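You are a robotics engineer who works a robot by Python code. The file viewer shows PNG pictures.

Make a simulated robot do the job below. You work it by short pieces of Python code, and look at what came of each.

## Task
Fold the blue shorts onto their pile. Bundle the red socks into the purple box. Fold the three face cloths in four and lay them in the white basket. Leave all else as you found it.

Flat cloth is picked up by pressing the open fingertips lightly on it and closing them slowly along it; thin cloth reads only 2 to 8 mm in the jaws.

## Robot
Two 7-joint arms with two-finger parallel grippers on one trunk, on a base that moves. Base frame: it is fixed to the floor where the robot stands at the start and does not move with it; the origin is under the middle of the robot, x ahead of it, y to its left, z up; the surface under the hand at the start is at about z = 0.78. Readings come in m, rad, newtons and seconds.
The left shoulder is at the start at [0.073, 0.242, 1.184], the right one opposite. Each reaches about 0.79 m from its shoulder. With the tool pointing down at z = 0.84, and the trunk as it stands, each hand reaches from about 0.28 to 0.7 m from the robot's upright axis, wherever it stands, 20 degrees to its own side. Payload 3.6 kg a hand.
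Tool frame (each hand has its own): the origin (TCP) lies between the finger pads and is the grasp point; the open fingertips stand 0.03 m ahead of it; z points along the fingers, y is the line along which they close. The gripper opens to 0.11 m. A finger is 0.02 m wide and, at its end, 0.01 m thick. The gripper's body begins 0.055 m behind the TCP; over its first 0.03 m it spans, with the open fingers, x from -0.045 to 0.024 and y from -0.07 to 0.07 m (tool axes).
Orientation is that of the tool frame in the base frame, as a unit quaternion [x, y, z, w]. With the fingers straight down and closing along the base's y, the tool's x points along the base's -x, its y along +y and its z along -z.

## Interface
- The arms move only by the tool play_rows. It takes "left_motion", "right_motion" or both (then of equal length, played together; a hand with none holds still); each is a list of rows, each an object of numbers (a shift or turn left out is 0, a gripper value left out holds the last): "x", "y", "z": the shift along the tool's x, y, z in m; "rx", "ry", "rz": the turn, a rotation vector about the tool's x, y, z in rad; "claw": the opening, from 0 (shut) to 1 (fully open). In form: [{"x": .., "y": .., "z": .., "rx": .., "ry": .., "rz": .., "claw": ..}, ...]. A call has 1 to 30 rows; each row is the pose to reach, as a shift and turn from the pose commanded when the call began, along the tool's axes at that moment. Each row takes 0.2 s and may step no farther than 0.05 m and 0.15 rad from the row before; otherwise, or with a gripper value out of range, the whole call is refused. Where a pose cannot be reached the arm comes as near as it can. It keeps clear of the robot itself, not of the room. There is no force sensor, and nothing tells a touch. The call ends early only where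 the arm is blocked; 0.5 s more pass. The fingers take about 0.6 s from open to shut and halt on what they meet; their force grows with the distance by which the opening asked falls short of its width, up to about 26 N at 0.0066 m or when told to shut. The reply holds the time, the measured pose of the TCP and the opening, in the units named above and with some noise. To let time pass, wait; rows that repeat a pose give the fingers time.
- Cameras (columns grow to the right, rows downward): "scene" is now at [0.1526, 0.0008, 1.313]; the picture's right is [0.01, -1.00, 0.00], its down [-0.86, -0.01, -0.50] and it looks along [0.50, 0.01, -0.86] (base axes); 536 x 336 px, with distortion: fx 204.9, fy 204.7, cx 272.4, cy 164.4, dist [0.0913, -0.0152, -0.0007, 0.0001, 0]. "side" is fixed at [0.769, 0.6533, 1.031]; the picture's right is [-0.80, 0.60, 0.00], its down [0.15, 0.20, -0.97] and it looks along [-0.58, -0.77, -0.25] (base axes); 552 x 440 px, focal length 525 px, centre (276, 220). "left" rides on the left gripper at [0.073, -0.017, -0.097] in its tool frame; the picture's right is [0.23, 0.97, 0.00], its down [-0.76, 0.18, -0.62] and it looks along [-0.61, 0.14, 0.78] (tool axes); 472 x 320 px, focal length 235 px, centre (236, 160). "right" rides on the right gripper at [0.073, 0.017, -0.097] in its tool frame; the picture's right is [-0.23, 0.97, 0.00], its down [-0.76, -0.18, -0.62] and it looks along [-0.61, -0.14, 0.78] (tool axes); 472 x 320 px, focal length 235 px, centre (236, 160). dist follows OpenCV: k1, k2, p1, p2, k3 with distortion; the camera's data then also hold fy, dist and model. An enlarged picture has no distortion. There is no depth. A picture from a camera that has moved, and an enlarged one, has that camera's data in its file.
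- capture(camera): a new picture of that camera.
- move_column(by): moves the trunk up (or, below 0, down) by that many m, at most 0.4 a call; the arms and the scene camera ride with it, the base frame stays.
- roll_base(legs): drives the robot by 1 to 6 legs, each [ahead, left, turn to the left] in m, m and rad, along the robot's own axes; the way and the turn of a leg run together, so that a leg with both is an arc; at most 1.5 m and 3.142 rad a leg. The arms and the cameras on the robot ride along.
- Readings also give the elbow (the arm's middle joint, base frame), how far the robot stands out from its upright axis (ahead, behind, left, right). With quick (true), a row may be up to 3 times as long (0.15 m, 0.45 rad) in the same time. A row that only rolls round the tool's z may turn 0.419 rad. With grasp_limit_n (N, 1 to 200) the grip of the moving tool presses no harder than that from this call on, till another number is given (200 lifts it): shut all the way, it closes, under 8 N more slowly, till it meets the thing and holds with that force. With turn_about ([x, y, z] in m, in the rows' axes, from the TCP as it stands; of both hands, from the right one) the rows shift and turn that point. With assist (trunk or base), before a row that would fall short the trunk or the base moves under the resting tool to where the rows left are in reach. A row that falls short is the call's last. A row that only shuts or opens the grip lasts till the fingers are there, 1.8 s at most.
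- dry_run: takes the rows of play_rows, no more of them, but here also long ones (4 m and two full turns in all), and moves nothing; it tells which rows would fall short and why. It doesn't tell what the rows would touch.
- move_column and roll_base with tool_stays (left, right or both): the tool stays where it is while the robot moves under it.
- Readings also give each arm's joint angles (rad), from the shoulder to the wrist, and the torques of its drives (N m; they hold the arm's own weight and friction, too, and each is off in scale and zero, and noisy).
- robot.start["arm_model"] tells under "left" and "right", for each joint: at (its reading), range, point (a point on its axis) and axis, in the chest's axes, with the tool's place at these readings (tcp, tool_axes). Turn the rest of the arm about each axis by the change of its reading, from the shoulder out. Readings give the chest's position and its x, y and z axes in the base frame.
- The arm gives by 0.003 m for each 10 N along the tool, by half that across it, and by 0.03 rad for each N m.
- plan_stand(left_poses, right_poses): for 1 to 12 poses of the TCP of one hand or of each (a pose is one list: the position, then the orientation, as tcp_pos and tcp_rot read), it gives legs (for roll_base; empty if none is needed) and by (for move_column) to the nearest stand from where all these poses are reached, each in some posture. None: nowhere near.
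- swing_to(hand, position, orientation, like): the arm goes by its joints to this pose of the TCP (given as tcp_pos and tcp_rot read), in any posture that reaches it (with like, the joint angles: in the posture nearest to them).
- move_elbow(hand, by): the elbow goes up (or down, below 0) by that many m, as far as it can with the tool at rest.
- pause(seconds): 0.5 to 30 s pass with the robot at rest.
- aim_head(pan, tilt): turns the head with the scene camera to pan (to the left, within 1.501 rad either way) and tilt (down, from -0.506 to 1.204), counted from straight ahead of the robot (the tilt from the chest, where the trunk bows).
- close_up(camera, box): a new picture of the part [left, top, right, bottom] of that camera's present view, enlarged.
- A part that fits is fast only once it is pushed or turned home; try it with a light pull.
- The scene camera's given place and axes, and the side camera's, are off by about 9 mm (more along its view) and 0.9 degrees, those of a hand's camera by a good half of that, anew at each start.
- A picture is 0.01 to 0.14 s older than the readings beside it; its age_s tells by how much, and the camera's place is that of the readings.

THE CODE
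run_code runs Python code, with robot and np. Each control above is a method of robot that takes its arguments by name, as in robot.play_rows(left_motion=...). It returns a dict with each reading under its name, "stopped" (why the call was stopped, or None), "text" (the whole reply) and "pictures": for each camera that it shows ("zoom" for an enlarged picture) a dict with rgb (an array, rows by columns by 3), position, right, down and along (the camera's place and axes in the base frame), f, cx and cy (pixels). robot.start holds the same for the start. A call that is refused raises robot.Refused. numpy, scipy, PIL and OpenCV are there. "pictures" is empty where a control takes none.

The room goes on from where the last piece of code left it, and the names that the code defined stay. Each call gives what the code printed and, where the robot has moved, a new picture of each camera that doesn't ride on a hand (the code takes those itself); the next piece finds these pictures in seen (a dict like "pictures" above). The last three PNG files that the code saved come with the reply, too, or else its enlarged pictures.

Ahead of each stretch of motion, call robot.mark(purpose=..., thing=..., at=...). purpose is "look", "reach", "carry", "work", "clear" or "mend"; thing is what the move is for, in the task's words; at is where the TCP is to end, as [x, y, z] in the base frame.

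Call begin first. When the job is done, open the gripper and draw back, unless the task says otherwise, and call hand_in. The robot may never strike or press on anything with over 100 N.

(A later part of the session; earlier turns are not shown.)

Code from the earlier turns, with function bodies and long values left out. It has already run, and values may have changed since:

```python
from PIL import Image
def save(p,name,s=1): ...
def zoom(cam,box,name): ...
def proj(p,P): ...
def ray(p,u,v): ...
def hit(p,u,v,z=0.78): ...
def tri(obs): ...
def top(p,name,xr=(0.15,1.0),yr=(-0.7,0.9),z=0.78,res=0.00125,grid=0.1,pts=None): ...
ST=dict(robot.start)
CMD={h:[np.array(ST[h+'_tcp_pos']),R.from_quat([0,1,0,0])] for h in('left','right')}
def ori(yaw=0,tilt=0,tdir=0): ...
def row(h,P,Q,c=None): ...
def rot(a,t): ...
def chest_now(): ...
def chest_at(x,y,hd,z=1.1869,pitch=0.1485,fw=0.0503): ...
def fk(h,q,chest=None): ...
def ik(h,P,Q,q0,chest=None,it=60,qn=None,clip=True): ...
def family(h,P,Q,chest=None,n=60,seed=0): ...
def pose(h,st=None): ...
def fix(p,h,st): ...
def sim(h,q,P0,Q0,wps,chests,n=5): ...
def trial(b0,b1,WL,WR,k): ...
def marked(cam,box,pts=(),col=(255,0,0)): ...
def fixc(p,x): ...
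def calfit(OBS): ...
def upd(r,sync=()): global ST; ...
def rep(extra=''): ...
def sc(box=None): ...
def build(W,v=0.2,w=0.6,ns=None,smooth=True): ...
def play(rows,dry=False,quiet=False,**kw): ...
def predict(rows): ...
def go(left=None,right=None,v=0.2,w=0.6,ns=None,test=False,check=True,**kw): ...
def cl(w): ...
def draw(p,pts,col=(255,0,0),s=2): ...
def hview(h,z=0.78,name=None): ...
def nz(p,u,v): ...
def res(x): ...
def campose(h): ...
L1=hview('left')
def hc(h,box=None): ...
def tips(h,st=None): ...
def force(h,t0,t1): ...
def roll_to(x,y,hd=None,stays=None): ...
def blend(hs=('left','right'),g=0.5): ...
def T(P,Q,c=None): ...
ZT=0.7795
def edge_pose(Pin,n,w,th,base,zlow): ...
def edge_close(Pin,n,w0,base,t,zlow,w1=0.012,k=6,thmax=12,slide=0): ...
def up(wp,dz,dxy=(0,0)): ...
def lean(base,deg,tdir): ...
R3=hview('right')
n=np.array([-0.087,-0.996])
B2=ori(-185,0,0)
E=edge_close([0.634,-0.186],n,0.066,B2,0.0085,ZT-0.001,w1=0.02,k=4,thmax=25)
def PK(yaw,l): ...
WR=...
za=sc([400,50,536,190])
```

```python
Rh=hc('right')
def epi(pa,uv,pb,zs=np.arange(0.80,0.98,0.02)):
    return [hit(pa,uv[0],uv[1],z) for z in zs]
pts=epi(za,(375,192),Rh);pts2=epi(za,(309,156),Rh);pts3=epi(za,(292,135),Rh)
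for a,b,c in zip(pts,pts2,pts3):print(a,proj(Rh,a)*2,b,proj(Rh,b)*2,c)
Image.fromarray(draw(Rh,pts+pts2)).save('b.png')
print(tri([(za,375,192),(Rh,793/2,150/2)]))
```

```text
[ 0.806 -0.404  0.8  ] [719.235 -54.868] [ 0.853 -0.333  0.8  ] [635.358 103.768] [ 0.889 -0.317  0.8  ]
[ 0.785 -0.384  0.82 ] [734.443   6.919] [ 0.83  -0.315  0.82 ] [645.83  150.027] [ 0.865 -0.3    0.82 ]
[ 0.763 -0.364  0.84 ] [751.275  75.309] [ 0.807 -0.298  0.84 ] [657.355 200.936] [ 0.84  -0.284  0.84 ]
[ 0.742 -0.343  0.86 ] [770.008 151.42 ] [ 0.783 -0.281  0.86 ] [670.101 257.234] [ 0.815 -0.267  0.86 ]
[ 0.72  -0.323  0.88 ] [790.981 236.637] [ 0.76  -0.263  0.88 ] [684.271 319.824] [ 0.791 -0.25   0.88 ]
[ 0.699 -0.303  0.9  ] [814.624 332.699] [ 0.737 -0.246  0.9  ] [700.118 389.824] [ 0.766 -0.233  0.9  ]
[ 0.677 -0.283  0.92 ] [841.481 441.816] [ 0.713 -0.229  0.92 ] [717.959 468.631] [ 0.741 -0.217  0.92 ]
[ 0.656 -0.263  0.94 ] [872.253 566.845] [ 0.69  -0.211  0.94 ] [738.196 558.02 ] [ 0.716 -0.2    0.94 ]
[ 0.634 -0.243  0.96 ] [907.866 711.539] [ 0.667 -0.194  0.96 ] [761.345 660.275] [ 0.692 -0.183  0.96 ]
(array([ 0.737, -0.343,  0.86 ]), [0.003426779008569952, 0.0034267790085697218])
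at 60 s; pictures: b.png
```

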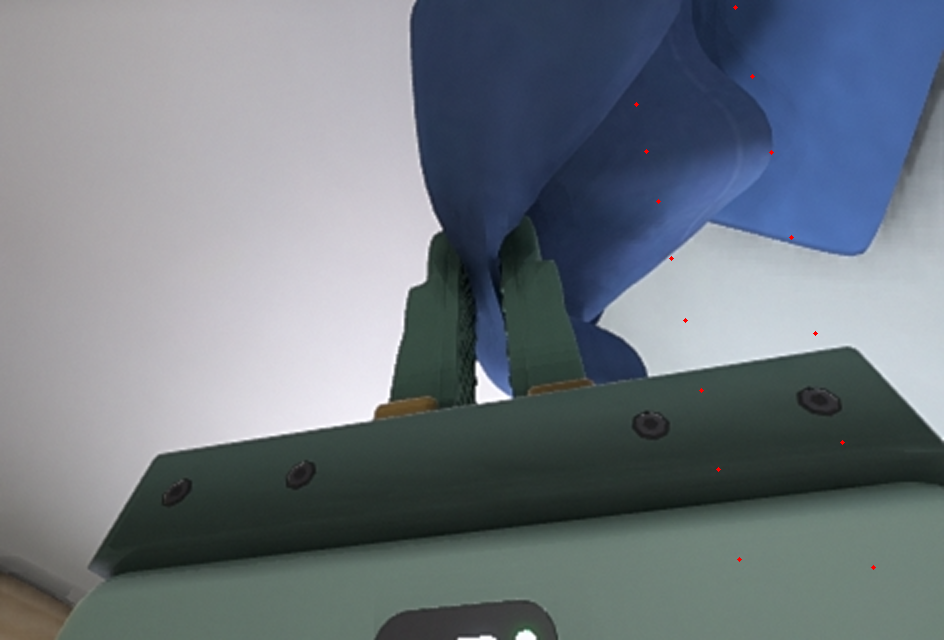

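```python
y=-0.352
WR=[T([0.82,y,0.975],PK(-270,62)),T([0.858,y,0.955],PK(-270,66)),T([0.86,y,0.92],PK(-270,66)),T([0.835,y,0.892],PK(-270,64)),T([0.80,y,0.86],PK(-270,60)),T([0.768,y,0.835],PK(-270,55)),T([0.75,y,0.822],PK(-270,52))]
go(right=WR,test=True)
go(right=WR,v=[0.13,0.1,0.08,0.1,0.1,0.1,0.08])
save(hc('right'),'b.png',2);za=sc([410,80,536,190]);save(za,'a.png',2)
```

```text
pred r [ 0.28   1.308 -0.599  1.546 -2.836  0.428  2.535] elbow end [ 0.328 -0.416  1.091] ymin -0.426 zmin 1.072 err 0.003 marg 0.00
dry 10 rows: every row is in reach
dry 17 rows: every row is in reach
l tcp [0.4537, 0.4141, 0.9681] err mm [ 1.3 -1.3 -0.2] rot [-0.003  0.003 -0.001] w 0.0503 elb [0.249 0.614 1.126]
   q [ 1.39  0.98 -1.26  2.12  2.14 -2.1   1.22] tq [13.42, 2.22, 8.05, 0.89, -0.08, -0.15, -0.15]
r tcp [0.7272, -0.3527, 0.8409] err mm [ 0.8 -0.7  0.4] rot [ 0.003 -0.01   0.001] w 0.0098 elb [ 0.318 -0.414  1.067]
   q [ 0.13  1.23 -0.36  1.54 -2.74  0.46  2.31] tq [5.19, 11.45, 4.73, 2.05, 0.11, 0.15, -0.13]
t 64.4 base [0.1006, 0.0851, 0.225] chest [0.1536, 0.0971, 1.1861] stopped None
at 64 s; pictures: scene, side, b.png, a.png
```

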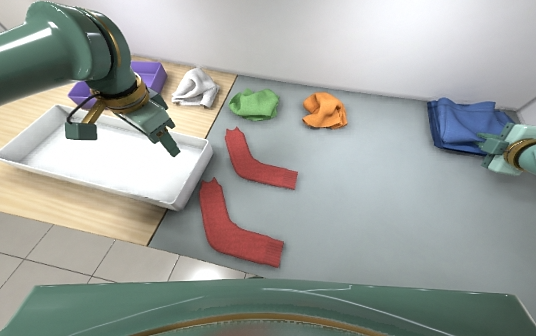

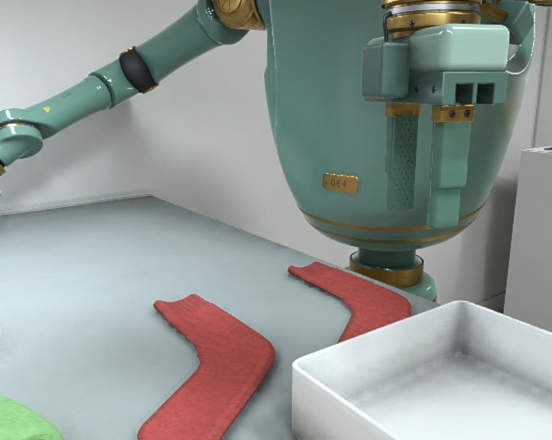

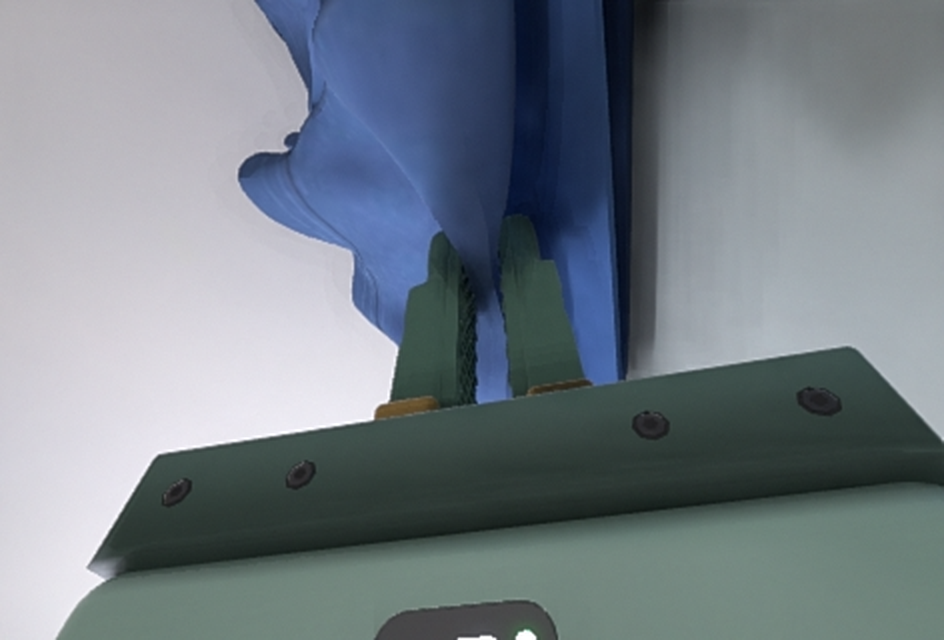

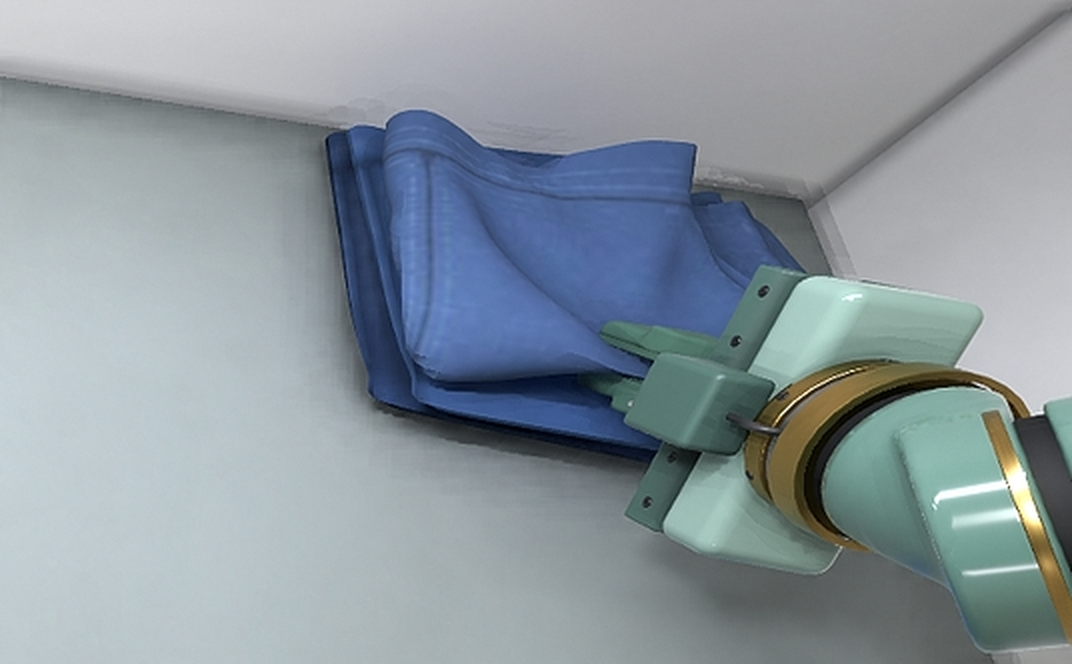

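```python
print(hit(za,207,187,0.82),hit(za,198,58,0.825),hit(za,347,72,0.83),hit(za,207,200,0.80))
Q=PK(-270,52);u=Q.apply([0,1,0]);u=u*np.sign(u[2])
robot.mark(purpose='clear',thing='blue shorts',at=[0.55,-0.25,0.97])
P0=np.array([0.745,y,0.819])
WR=[T(P0,Q),T(P0+u*0.012,Q,cl(0.036)),T(P0+u*0.012+[-0.05,0,0.006],Q,cl(0.04)),T([0.65,-0.33,0.87],PK(-255,42),cl(0.05)),([0.56,-0.22,0.97],PK(-215,15),cl(0.05))]
go(right=WR,test=True)
go(right=WR,v=[0.04,0.04,0.08,0.18,0.22],ns=[1,3,0,0,0])
za=sc([415,80,536,175]);save(za,'a.png',2);top(za,'t.png',xr=(0.66,0.98),yr=(-0.54,-0.2),res=0.0005,grid=0.05,z=0.81)
```

```text
[ 0.716 -0.26   0.82 ] [ 0.89  -0.272  0.825] [ 0.897 -0.415  0.83 ] [ 0.718 -0.273  0.8  ]
pred r [-1.144  1.502  1.199  2.172 -2.015  1.48   0.935] elbow end [ 0.304 -0.438  1.175] ymin -0.445 zmin 1.069 err 0.002 marg 0.00
dry 14 rows: every row is in reach
dry 18 rows: every row is in reach
l tcp [0.4537, 0.4137, 0.9684] err mm [ 1.3 -1.7  0.1] rot [ 0.001  0.    -0.004] w 0.0503 elb [0.249 0.614 1.126]
   q [ 1.39  0.98 -1.26  2.12  2.14 -2.1   1.22] tq [13.55, 2.43, 7.73, 1.23, -0.16, -0.07, -0.1]
r tcp [0.5558, -0.219, 0.9685] err mm [-4.2  1.  -1.5] rot [-0.     0.001 -0.004] w 0.0499 elb [ 0.3   -0.438  1.165]
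   q [-0.81  1.48  0.89  2.19 -2.06  1.53  0.93] tq [6.5, 6.2, 6.12, 0.11, 0.15, -0.37, -0.19]
t 68.6 base [0.1005, 0.0851, 0.225] chest [0.1535, 0.0967, 1.186] stopped None
at 69 s; pictures: scene, side, a.png, t.png
```

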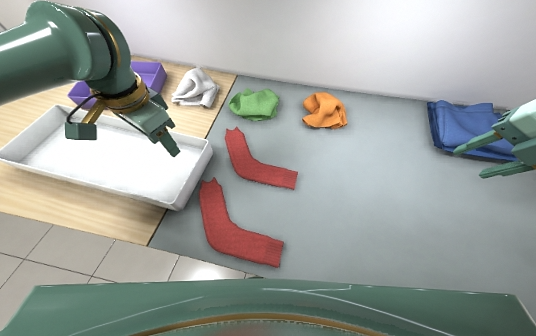

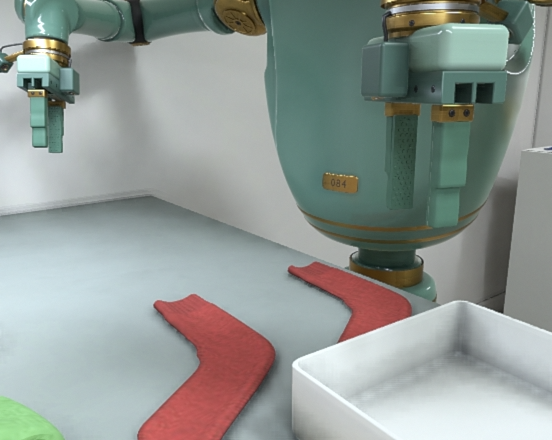

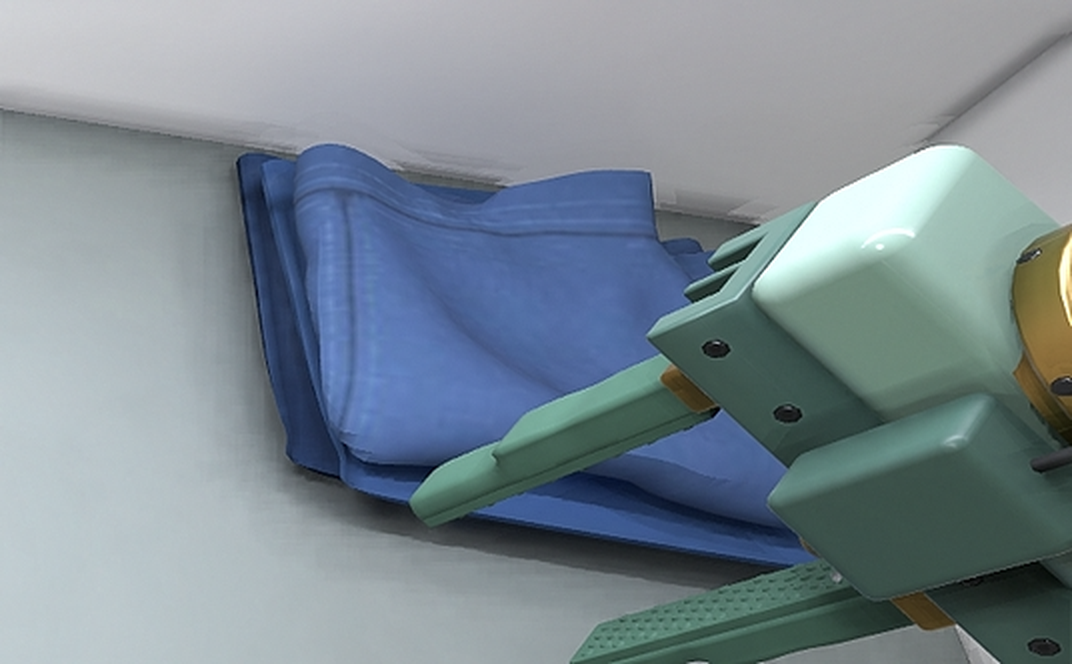

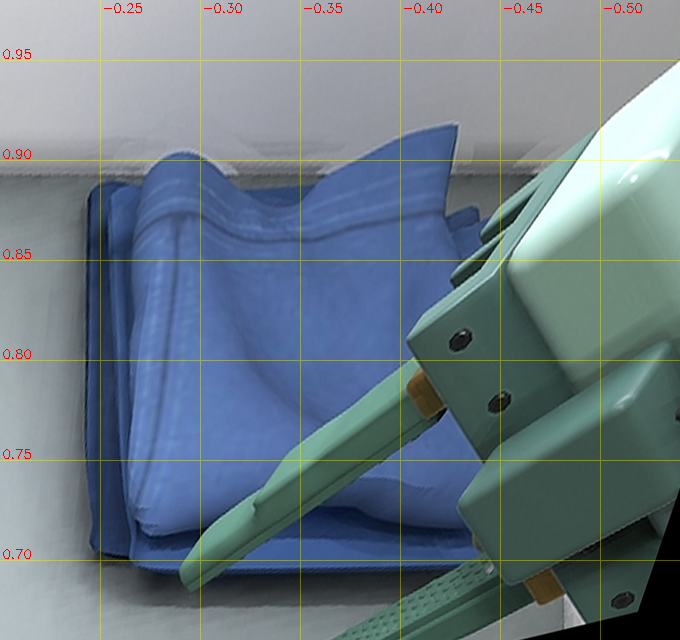

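```python
S3=sc();top(S3,'t.png',xr=(0.2,1.0),yr=(-0.1,1.15),res=0.001,grid=0.05,z=0.783)
zb=sc([50,45,230,130]);save(zb,'a.png',2)
zk=sc([180,115,320,275]);top(zk,'t1.png',xr=(0.26,0.70),yr=(0.07,0.45),res=0.0005,grid=0.05,z=0.784)
```

```text
at 69 s; pictures: t.png, a.png, t1.png
```

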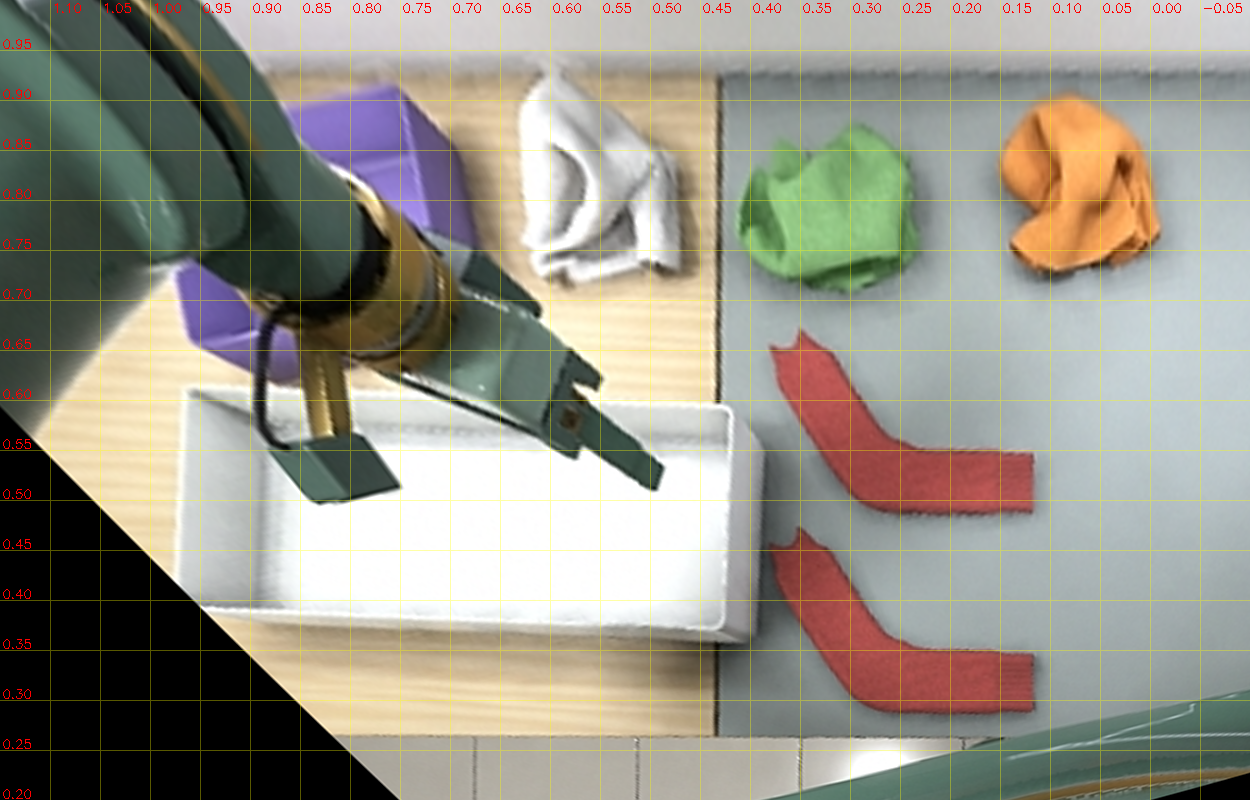

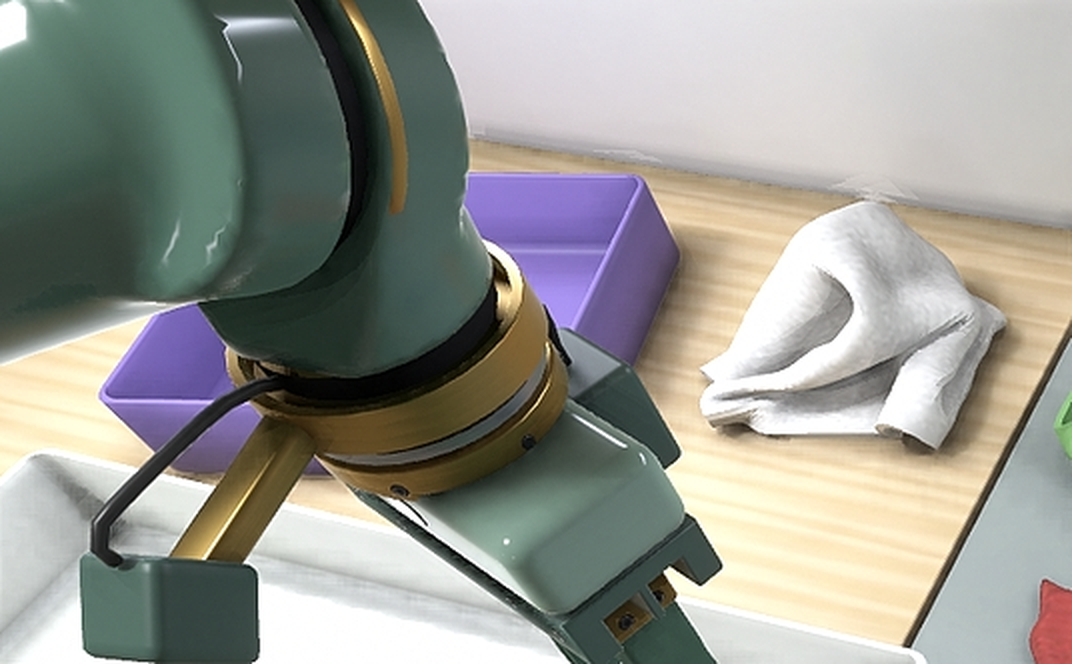

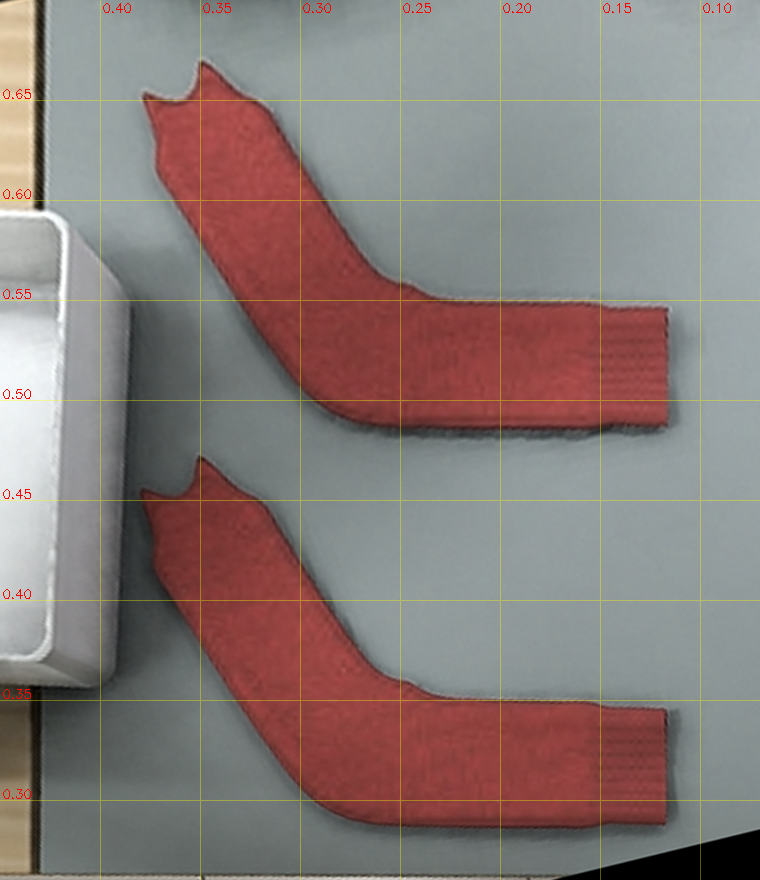

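```python
print(hit(L1,85,13,0.1),hit(L1,85,13,0.25))
blend(g=0.7)
robot.mark(purpose='reach',thing='red socks',at=[0.32,0.14,0.84])
roll_to(0.015,0.24,-8)
blend(g=0.7)
for h,P,Q in(('right',[0.32,0.145,0.85],ori(-180)),('right',[0.52,0.145,0.81],ori(-180)),('left',[0.425,0.338,0.81],ori(-55)),('left',[0.66,0.36,0.81],ori(-55))):
    q0=[1.2,0.5,-1.3,1.8,-2.2,1.9,-0.2] if h=='right' else ST['left_joint angles']
    print(h,ik(h,np.array(P),Q,q0,qn=np.array(q0)))
```

```text
[-0.087 -0.193  0.1  ] [-0.009 -0.163  0.25 ]
l tcp [0.4616, 0.4268, 0.9675] err mm [-1.7 -0.3 -0.9] rot [-0.002 -0.     0.   ] w 0.0503 elb [0.339 0.689 1.126]
   q [ 1.39  0.98 -1.26  2.12  2.14 -2.1   1.22] tq [13.56, 2.21, 7.53, 0.48, -0.15, -0.01, -0.16]
r tcp [0.336, -0.2013, 0.9695] err mm [-1.3  1.   0.6] rot [ 0.001  0.002 -0.002] w 0.0499 elb [ 0.019 -0.319  1.165]
   q [-0.81  1.48  0.89  2.19 -2.05  1.52  0.93] tq [6.68, 7.1, 6.22, 0.63, 0.0, -0.23, -0.14]
t 70.6 base [0.0172, 0.2434, -0.135] chest [0.0691, 0.2359, 1.1861] stopped None [-0.07925022420768309, 0.15928845242885348, -0.36462634015954637]
right (array([ 1.083,  0.426, -1.47 ,  2.152, -2.862,  2.15 ,  0.765]), np.float64(0.012741419743639446), array([ 0.279, -0.14 ,  1.01 ]))
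right (array([ 1.215,  0.166, -1.391,  1.245, -2.631,  1.8  ,  0.355]), np.float64(0.00023655587693275826), array([ 0.326, -0.067,  1.037]))
left (array([ 1.045,  0.677, -1.384,  1.974,  1.594, -1.871,  1.027]), np.float64(0.00024809829336031904), array([0.35 , 0.616, 1.024]))
left (array([ 1.317,  0.289, -1.344,  0.76 ,  1.713, -1.63 ,  0.128]), np.float64(0.0015899980515161436), array([0.412, 0.495, 1.069]))
at 71 s; pictures: scene, side
```

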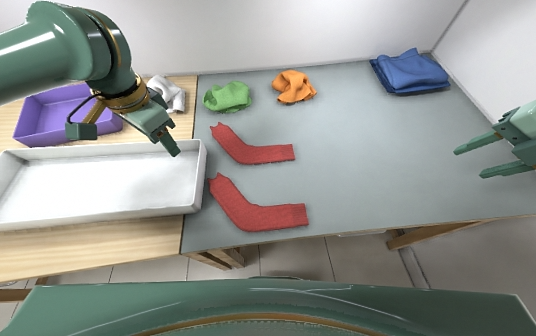

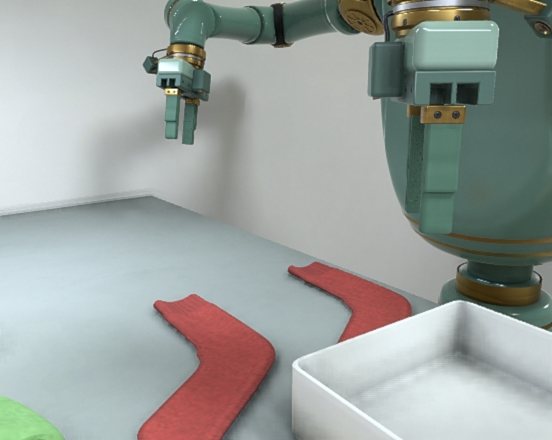

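```python
rs=np.random.RandomState(1);ch=chest_at(0,0,0);res={}
qA=np.array([1.2,0.5,-1.3,1.6,-2.3,1.8,0]);qB=np.array([1.2,0.5,-1.3,1.6,1.7,-1.8,0])
for name,zr,tmax in(('low',(0.81,0.85),45),('high',(0.9,1.15),80)):
    o=[]
    for i in range(60):
        P=np.array([rs.uniform(0.33,0.6),rs.uniform(-0.3,0.02),rs.uniform(*zr)]);Q=ori(-180,rs.uniform(0,tmax),rs.uniform(-60,130) if name=='high' else rs.uniform(-180,180))
        l=[]
        for q0 in(qA,qB):
            q,e,el=ik('right',P,Q,q0,ch,clip=False,it=40);l.append((abs((q[4]+np.pi)%(2*np.pi)-np.pi)>2.7,e<0.002))
        if l[0][1] and l[1][1]:o.append([l[0][0],l[1][0]])
    print(name,len(o),np.sum(o,0))
for yaw in(-180,-90,0):
    for q0 in(qA,qB):print(yaw,ik('right',np.array([0.32,0.145,0.85]),ori(yaw),np.r_[1.3,0.5,-1.6,q0[3:]],clip=False))
```

```text
low 55 [14  0]
high 60 [21  3]
-180 (array([ 1.227,  0.429, -1.613,  2.153, -2.726,  1.969,  0.941]), np.float64(2.324196858791887e-06), array([ 0.299, -0.144,  1.043]))
-180 (array([ 1.269,  0.426, -1.655,  2.153,  1.699, -1.917, -0.915]), np.float64(9.375041087145623e-05), array([ 0.305, -0.144,  1.053]))
-90 (array([ 1.444,  0.4  , -1.826,  2.152, -2.506,  1.703, -0.407]), np.float64(5.751610793288169e-07), array([ 0.325, -0.139,  1.095]))
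-90 (array([ 1.247,  0.428, -1.632,  2.153,  1.703, -1.945, -2.483]), np.float64(0.00013900336848913136), array([ 0.302, -0.144,  1.047]))
0 (array([ 1.655,  0.325, -2.033,  2.152, -2.314,  1.431, -1.784]), np.float64(3.75075292970918e-05), array([ 0.345, -0.121,  1.151]))
0 (array([ 1.399,  0.409, -1.782,  2.152,  1.68 , -1.759,  2.208]), np.float64(1.3718557534364677e-06), array([ 0.32 , -0.141,  1.084]))
at 71 s; pictures: none, as the robot has not moved
```

```python
def body_pts(h,q):
    p,M,a,pt=fk(h,q)
    G=[p+M@np.array(x) for x in([0,0.06,0.03],[0,-0.06,0.03],[0.025,0.07,-0.055],[0.025,-0.07,-0.055],[-0.045,0.07,-0.055],[-0.045,-0.07,-0.055],[0.1,0,-0.09])]
    return p,np.array(G),pt
def preview(h,q1):
    q0=np.array(ST[h+'_joint angles'])
    for t in np.linspace(0,1,9):
        p,G,pt=body_pts(h,q0+(q1-q0)*t);print('%.2f'%t,p,'zmin %.3f'%G[:,2].min(),'elb',pt[3],'wr',pt[5])
Pg=np.array([0.33,0.11,0.93]);qB1,e,_=ik('right',Pg,ori(-180),[1.3,0.5,-1.5,2.1,1.8,-1.9,-0.9]);print(qB1,e);preview('right',qB1)
```

```text
[ 1.438  0.544 -1.532  2.279  1.988 -2.016 -0.886] 7.374987676165496e-05
0.00 [ 0.335 -0.201  0.97 ] zmin 0.925 elb [ 0.019 -0.317  1.165] wr [ 0.294 -0.228  1.153]
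0.12 [ 0.362 -0.123  0.996] zmin 0.933 elb [ 0.002 -0.31   1.131] wr [ 0.281 -0.233  1.128]
0.25 [ 0.404 -0.078  1.058] zmin 0.994 elb [ 0.005 -0.3    1.088] wr [ 0.282 -0.218  1.1  ]
0.38 [ 0.451 -0.072  1.104] zmin 1.024 elb [ 0.03  -0.287  1.047] wr [ 0.299 -0.184  1.078]
0.50 [ 0.496 -0.057  1.098] zmin 1.017 elb [ 0.075 -0.271  1.017] wr [ 0.323 -0.131  1.071]
0.62 [0.517 0.009 1.052] zmin 0.987 elb [ 0.134 -0.252  1.006] wr [ 0.344 -0.067  1.079]
0.75 [0.482 0.099 0.997] zmin 0.933 elb [ 0.198 -0.23   1.017] wr [0.353 0.001 1.097]
0.88 [0.402 0.144 0.95 ] zmin 0.894 elb [ 0.258 -0.205  1.051] wr [0.347 0.063 1.113]
1.00 [0.33 0.11 0.93] zmin 0.900 elb [ 0.306 -0.178  1.106] wr [0.33 0.11 1.12]
at 71 s; pictures: none, as the robot has not moved
```

```python
robot.mark(purpose='reach',thing='red socks',at=[0.318,0.142,0.81])
Q=ori(-180)
r=robot.swing_to(hand='right',position=Pg.tolist(),orientation=Q.as_quat().tolist(),like=qB1.tolist());upd(r)
CMD['right']=[Pg.copy(),Q];rep()
WL=[([0.44,0.37,0.90],ori(-54),cl(0.04)),([0.425,0.337,0.835],ori(-55),cl(0.036))]
WR=[([0.322,0.135,0.875],ori(-180),cl(0.04)),([0.318,0.145,0.835],ori(-180),cl(0.036))]
go(left=WL,right=WR,v=0.2)
L1=hview('left',0.783);R1=hview('right',0.783)
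```

```text
l tcp [0.4619, 0.4263, 0.9674] err mm [-0.2 -0.6 -0.4] rot [0.002 0.001 0.   ] w 0.0503 elb [0.339 0.689 1.126]
   q [ 1.39  0.98 -1.26  2.12  2.14 -2.1   1.22] tq [13.31, 2.31, 7.46, 0.96, -0.15, -0.06, -0.17]
r tcp [0.3301, 0.11, 0.9302] err mm [0.1 0.  0.2] rot [ 0.002  0.    -0.002] w 0.0499 elb [ 0.31  -0.177  1.117]
   q [ 1.48  0.54 -1.57  2.28  1.98 -1.97 -0.9 ] tq [13.28, -0.05, 5.57, 1.08, 0.09, -0.18, -0.14]
t 75.4 base [0.0173, 0.2431, -0.135] chest [0.0688, 0.2343, 1.186] stopped None 
dry 5 rows: every row is in reach
l tcp [0.4241, 0.3349, 0.837] err mm [-0.9 -2.1  2. ] rot [-0.001  0.003 -0.   ] w 0.0366 elb [0.355 0.616 1.034]
   q [ 1.09  0.68 -1.36  2.03  1.69 -1.95  1.09] tq [12.64, 1.98, 7.81, 3.2, -0.21, 0.01, -0.12]
r tcp [0.3185, 0.1419, 0.8349] err mm [ 0.5 -3.1 -0.1] rot [ 0.     0.    -0.002] w 0.0363 elb [ 0.297 -0.145  1.04 ]
   q [ 1.22  0.43 -1.65  2.13  1.65 -1.92 -0.94] tq [11.96, -0.76, 5.83, 3.25, -0.09, -0.03, -0.19]
t 77.0 base [0.0173, 0.2431, -0.135] chest [0.0687, 0.2344, 1.1858] stopped None
at 77 s; pictures: scene, side, l.png, r.png
```

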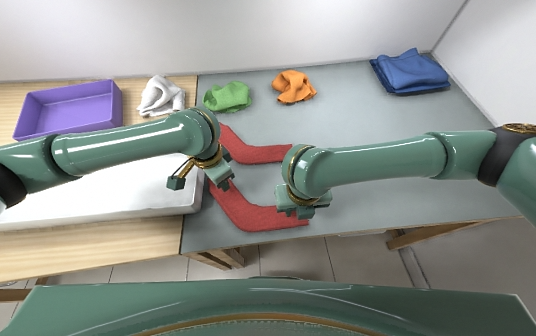

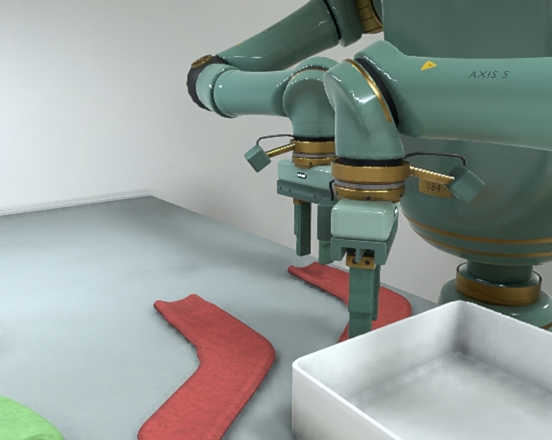

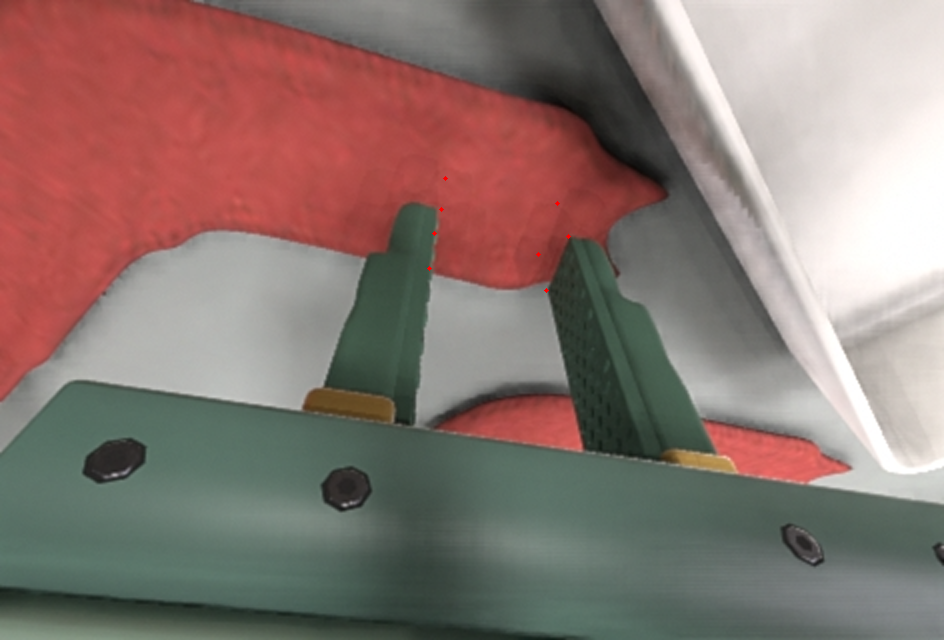

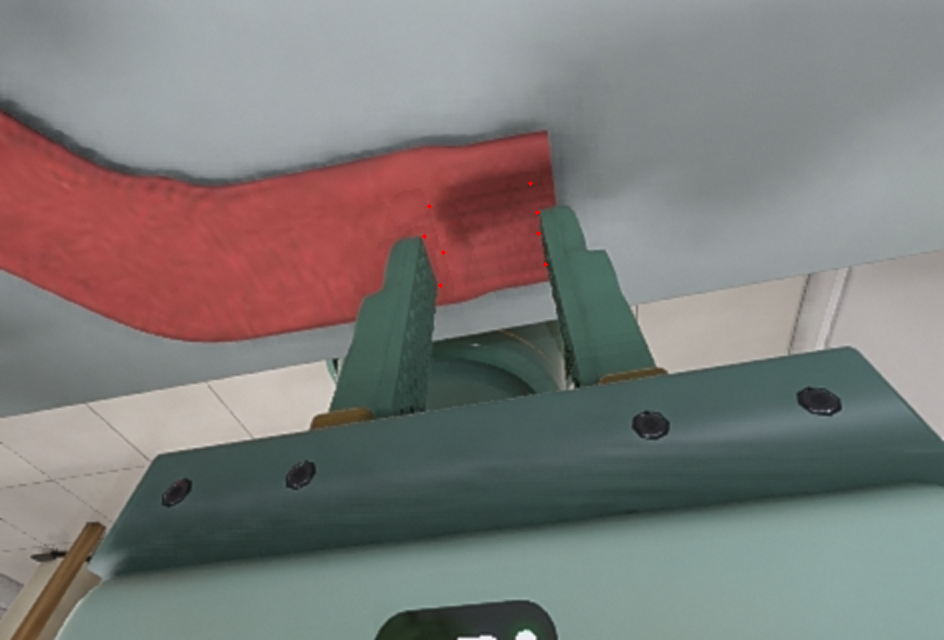

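```python
blend(g=0.4)
go(left=[([0.425,0.337,0.817],None),([0.425,0.337,0.8103],None),(None,None,0.0)],right=[([0.318,0.145,0.817],None),([0.318,0.145,0.8103],None),(None,None,0.0)],v=[0.1,0.04,0.1],ns=[0,0,3],check=False)
Image.fromarray(np.hstack([hc('left',[150,50,350,200])['rgb'],hc('right',[150,50,350,200])['rgb']])).save('c.png')
zoom('side',[260,220,420,350],'a.png');
```

```text
l tcp [0.4255, 0.3365, 0.8129] err mm [ 0.5 -0.5  2.6] rot [-0.002 -0.006 -0.003] w 0.0027 elb [0.349 0.615 1.017]
   q [ 1.01  0.67 -1.34  1.98  1.6  -1.91  1.03] tq [11.71, 2.18, 5.45, 2.53, 0.12, -0.04, -0.12]
r tcp [0.3178, 0.1452, 0.8122] err mm [-0.2  0.2  1.9] rot [ 0.004 -0.008  0.003] w 0.0039 elb [ 0.29  -0.145  1.026]
   q [ 1.16  0.43 -1.66  2.09  1.57 -1.88 -0.98] tq [10.36, 0.44, 3.54, 2.41, 0.27, -0.04, -0.16]
t 84.1 base [0.0173, 0.2431, -0.135] chest [0.0684, 0.2344, 1.1862] stopped None
at 84 s; pictures: scene, side, c.png, a.png
```

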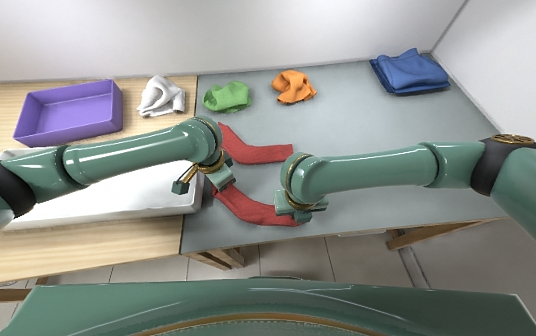

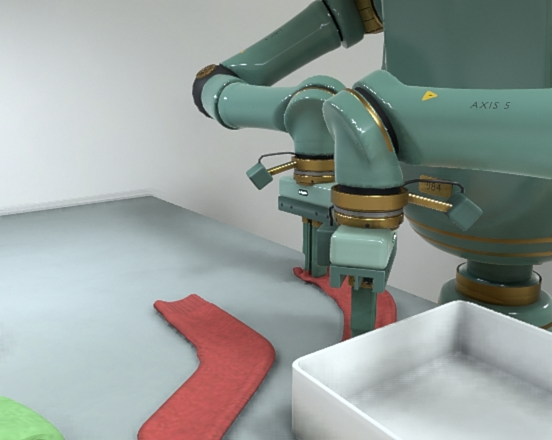

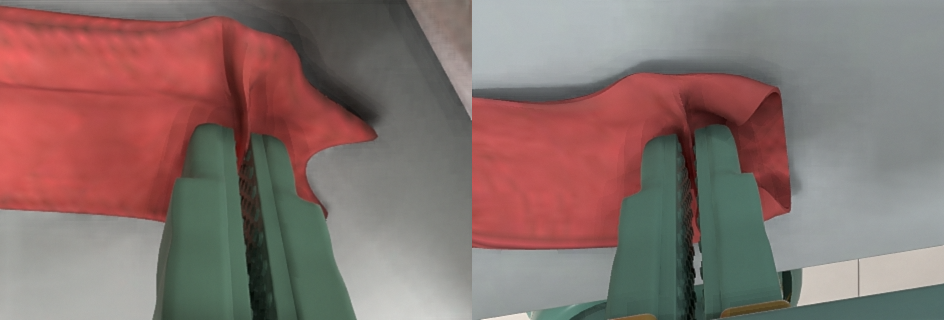

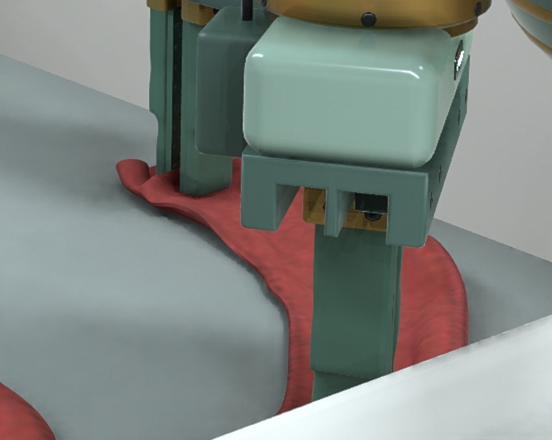

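```python
robot.mark(purpose='carry',thing='red socks',at=[0.517,0.144,0.818])
gl=np.array([0.425,0.337]);gr=np.array([0.318,0.145]);sh=np.array([0.199,-0.001]);nn=np.array([0.873,-0.487])
def both(off,z):return [T(np.r_[gl+off,z],ori(-55))],[T(np.r_[gr+off,z],ori(-180))]
seq=[(np.array([0.005,-0.004]),0.81),(np.array([0.03,-0.005]),0.86),(np.array([0.08,0.01]),0.888),(sh-nn*0.065,0.885)]
WL=sum([both(*s)[0] for s in seq],[]);WR=sum([both(*s)[1] for s in seq],[])
go(left=WL,right=WR,v=0.14)
zsd=zoom('side',[100,200,400,440],'a.png');L1=hview('left');R1=hview('right')
```

```text
dry 10 rows: every row is in reach
l tcp [0.5671, 0.3669, 0.9164] err mm [-0.2 -0.8  1.4] rot [-0.002 -0.004 -0.003] w 0.0027 elb [0.392 0.597 1.081]
   q [ 1.3   0.62 -1.2   1.58  1.94 -2.08  0.76] tq [17.24, 2.51, 8.0, 2.06, -0.25, -0.05, -0.04]
r tcp [0.4608, 0.1774, 0.9158] err mm [0.5 1.7 0.8] rot [0.004 0.    0.004] w 0.0024 elb [ 0.347 -0.091  1.096]
   q [ 1.44  0.22 -1.48  1.65  1.96 -1.98 -1.23] tq [15.73, -0.45, 6.39, 2.17, -0.01, -0.06, -0.13]
t 86.7 base [0.0173, 0.2431, -0.135] chest [0.0693, 0.2358, 1.1849] stopped None
at 87 s; pictures: scene, side, a.png, l.png, r.png
```

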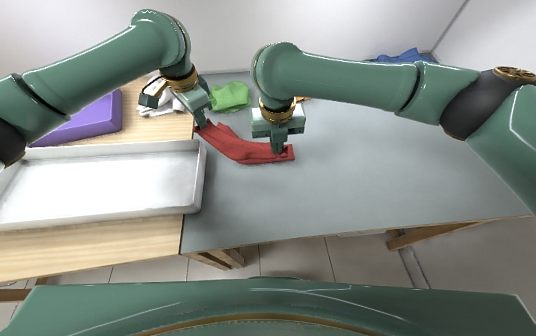

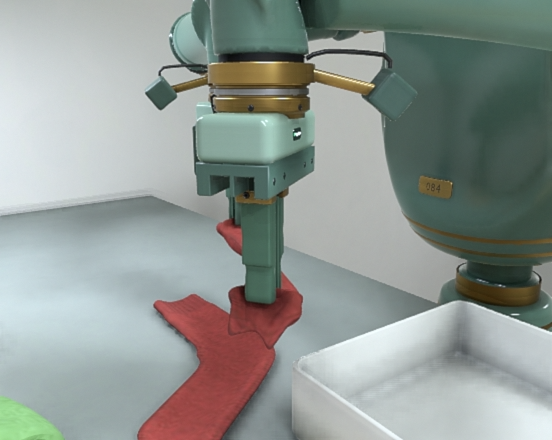

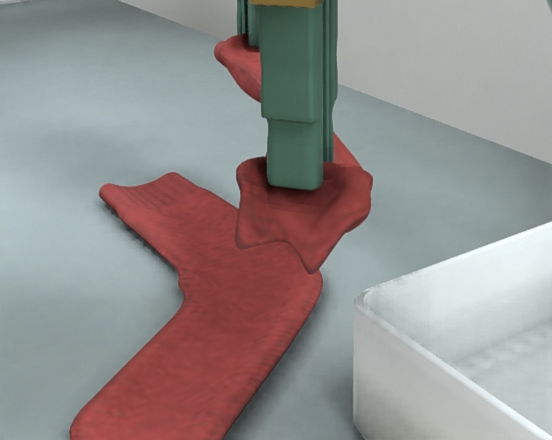

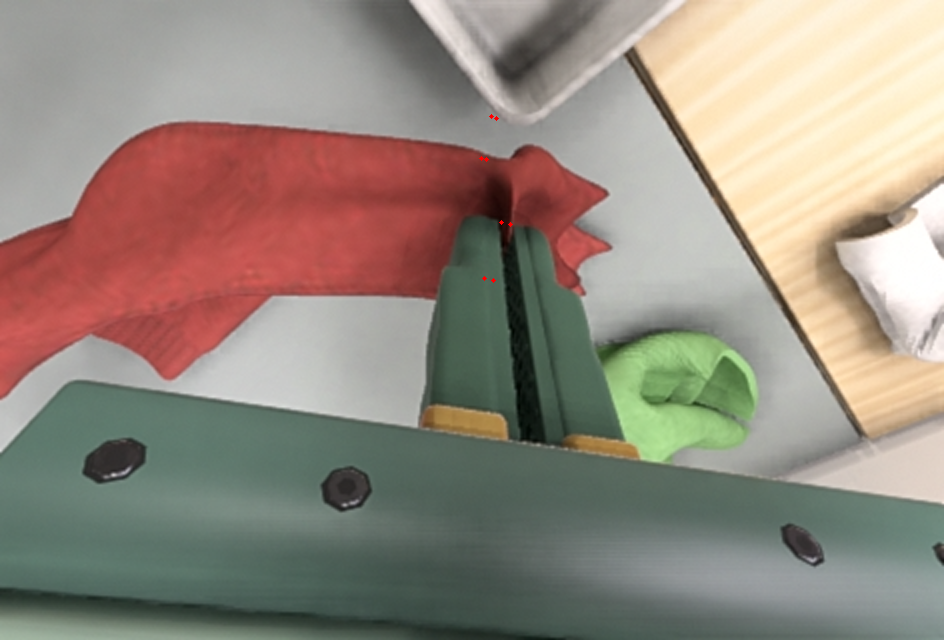

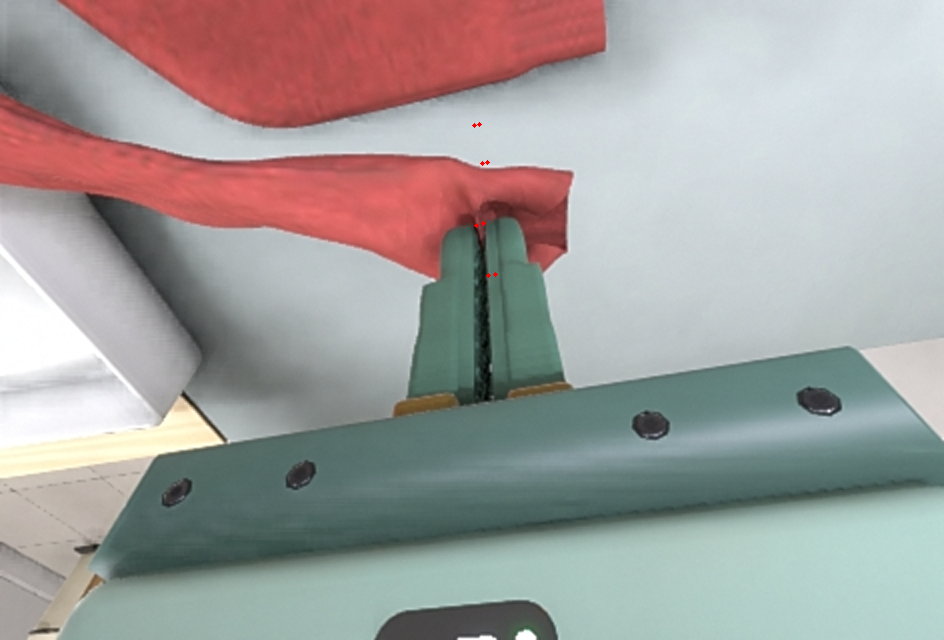

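```python
blend(g=0.4)
seq=[(sh-nn*0.035,0.855),(sh-nn*0.015,0.825),(sh-nn*0.004,0.80),(sh-nn*0.002,0.79)]
WL=sum([both(*s)[0] for s in seq],[]);WR=sum([both(*s)[1] for s in seq],[])
go(left=WL,right=WR,v=[0.14,0.12,0.1,0.06])
zsd=zoom('side',[100,250,330,440],'a.png');L1=hview('left');R1=hview('right')
```

```text
dry 7 rows: every row is in reach
l tcp [0.6223, 0.3384, 0.8195] err mm [ 0.   1.4 -0.5] rot [ 0.  0. -0.] w 0.0027 elb [0.396 0.518 1.043]
   q [ 1.2   0.36 -1.16  1.07  1.62 -1.83  0.38] tq [19.43, 0.9, 6.39, 3.18, -0.28, -0.18, -0.04]
r tcp [0.5157, 0.1458, 0.82] err mm [ 0.4  0.8 -0. ] rot [0.004 0.    0.004] w 0.0024 elb [ 0.327 -0.074  1.044]
   q [ 1.25  0.19 -1.43  1.3   1.68 -1.8  -1.62] tq [15.93, -1.7, 5.27, 2.44, -0.11, -0.08, -0.19]
t 89.0 base [0.0173, 0.2431, -0.135] chest [0.0695, 0.236, 1.1849] stopped None
at 89 s; pictures: scene, side, a.png, l.png, r.png
```

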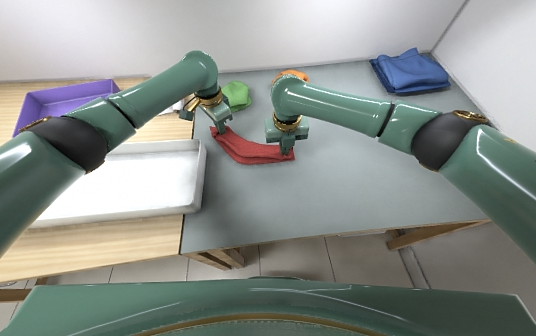

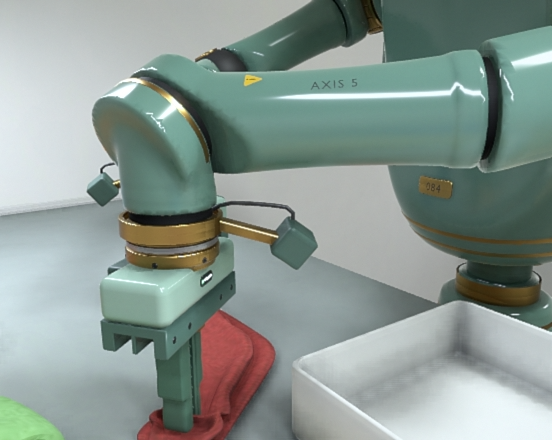

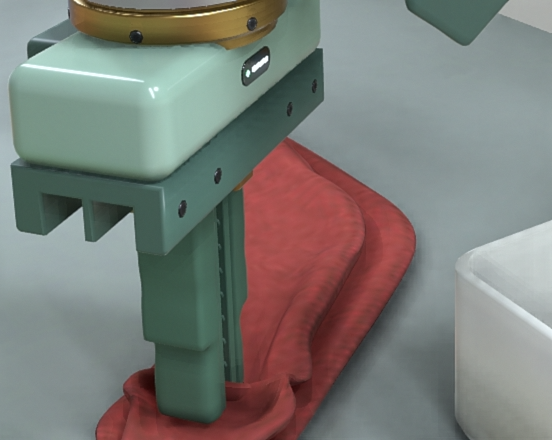

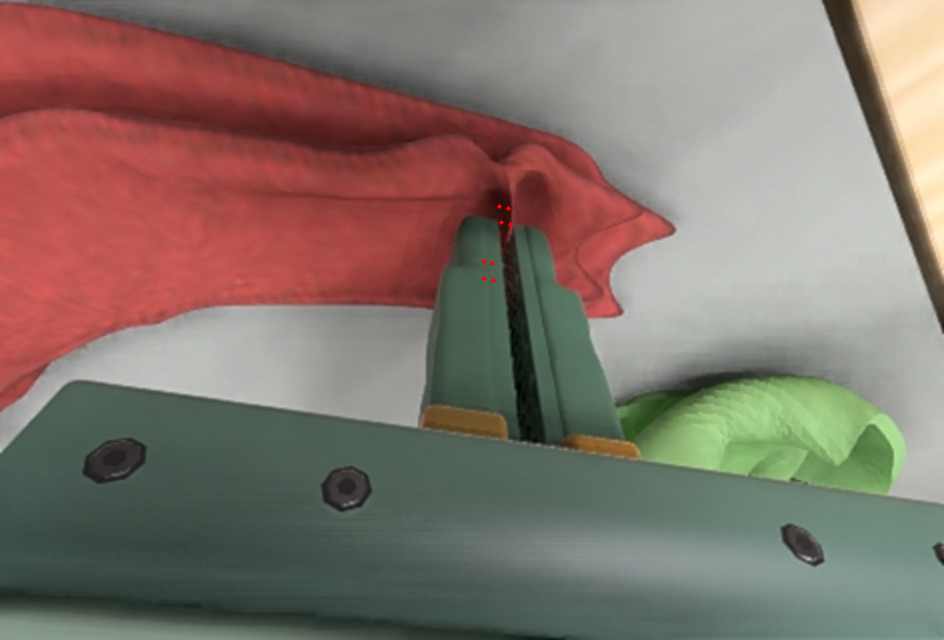

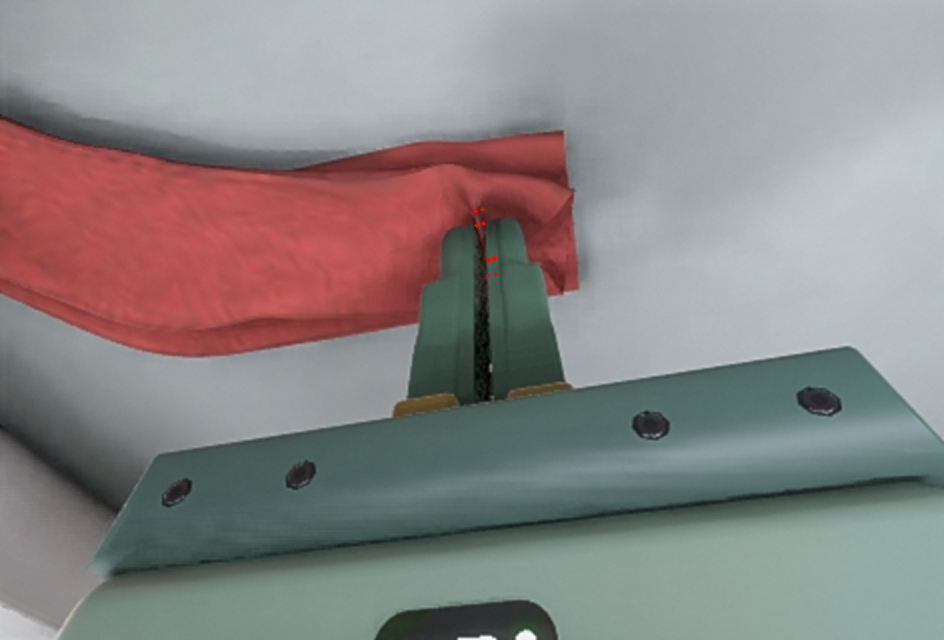

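```python
robot.mark(purpose='clear',thing='red socks',at=[0.575,0.355,0.86])
WL=[T([0.623,0.337,0.793],ori(-55),cl(0.036)),T([0.615,0.34,0.825],ori(-55),cl(0.05)),([0.575,0.355,0.865],ori(-56),cl(0.068))]
WR=[T([0.515,0.144,0.793],ori(-180),cl(0.036)),T([0.505,0.125,0.83],ori(-180),cl(0.05)),([0.44,0.02,0.88],ori(-180),cl(0.055))]
go(left=WL,right=WR,v=[0.1,0.15,0.22],ns=[1,0,0])
robot.mark(purpose='reach',thing='red socks',at=[0.645,0.355,0.815])
roll_to(0.087,0.243);blend(g=0.7)
zk=sc([170,120,330,225]);save(zk,'a.png',2);L1=hview('left')
top(L1,'t1.png',xr=(0.45,0.72),yr=(0.1,0.43),res=0.0005,grid=0.05,z=0.787)
```

```text
dry 6 rows: every row is in reach
l tcp [0.5747, 0.354, 0.8654] err mm [-0.3 -1.   0.4] rot [0.003 0.001 0.004] w 0.0675 elb [0.388 0.572 1.053]
   q [ 1.21  0.54 -1.18  1.46  1.78 -1.98  0.64] tq [17.13, 2.38, 8.21, 2.52, -0.08, -0.05, -0.08]
r tcp [0.4366, 0.0183, 0.8807] err mm [-3.4 -1.7  0.7] rot [ 0.002 -0.004  0.004] w 0.0555 elb [ 0.267 -0.216  1.081]
   q [ 1.3   0.7  -1.41  1.9   1.84 -1.9  -1.49] tq [14.11, 1.44, 6.7, 2.42, 0.04, -0.04, -0.15]
t 91.0 base [0.0173, 0.2431, -0.135] chest [0.0692, 0.2357, 1.1849] stopped None 
l tcp [0.63, 0.3561, 0.8646] err mm [ 2.9  2.2 -0.4] rot [0.003 0.001 0.005] w 0.0675 elb [0.44  0.577 1.054]
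   q [ 1.21  0.55 -1.18  1.46  1.78 -1.98  0.64] tq [18.06, 1.7, 7.78, 2.76, -0.11, -0.03, -0.13]
r tcp [0.4908, 0.0196, 0.8809] err mm [-1.   0.5  0.9] rot [ 0.002 -0.004  0.005] w 0.0555 elb [ 0.32  -0.219  1.081]
   q [ 1.3   0.7  -1.41  1.9   1.84 -1.9  -1.49] tq [14.99, 1.42, 6.29, 2.07, 0.04, -0.04, -0.17]
t 94.7 base [0.0693, 0.2426, -0.136] chest [0.1242, 0.2352, 1.1852] stopped stopped in leg 1: the robot was blocked (the scanner: something stands in the base's way); the commanded pose is now the measured one [0.06907928181605773, 0.009281854544091707, 0.0]
at 95 s; pictures: scene, side, a.png, l.png, t1.png
```

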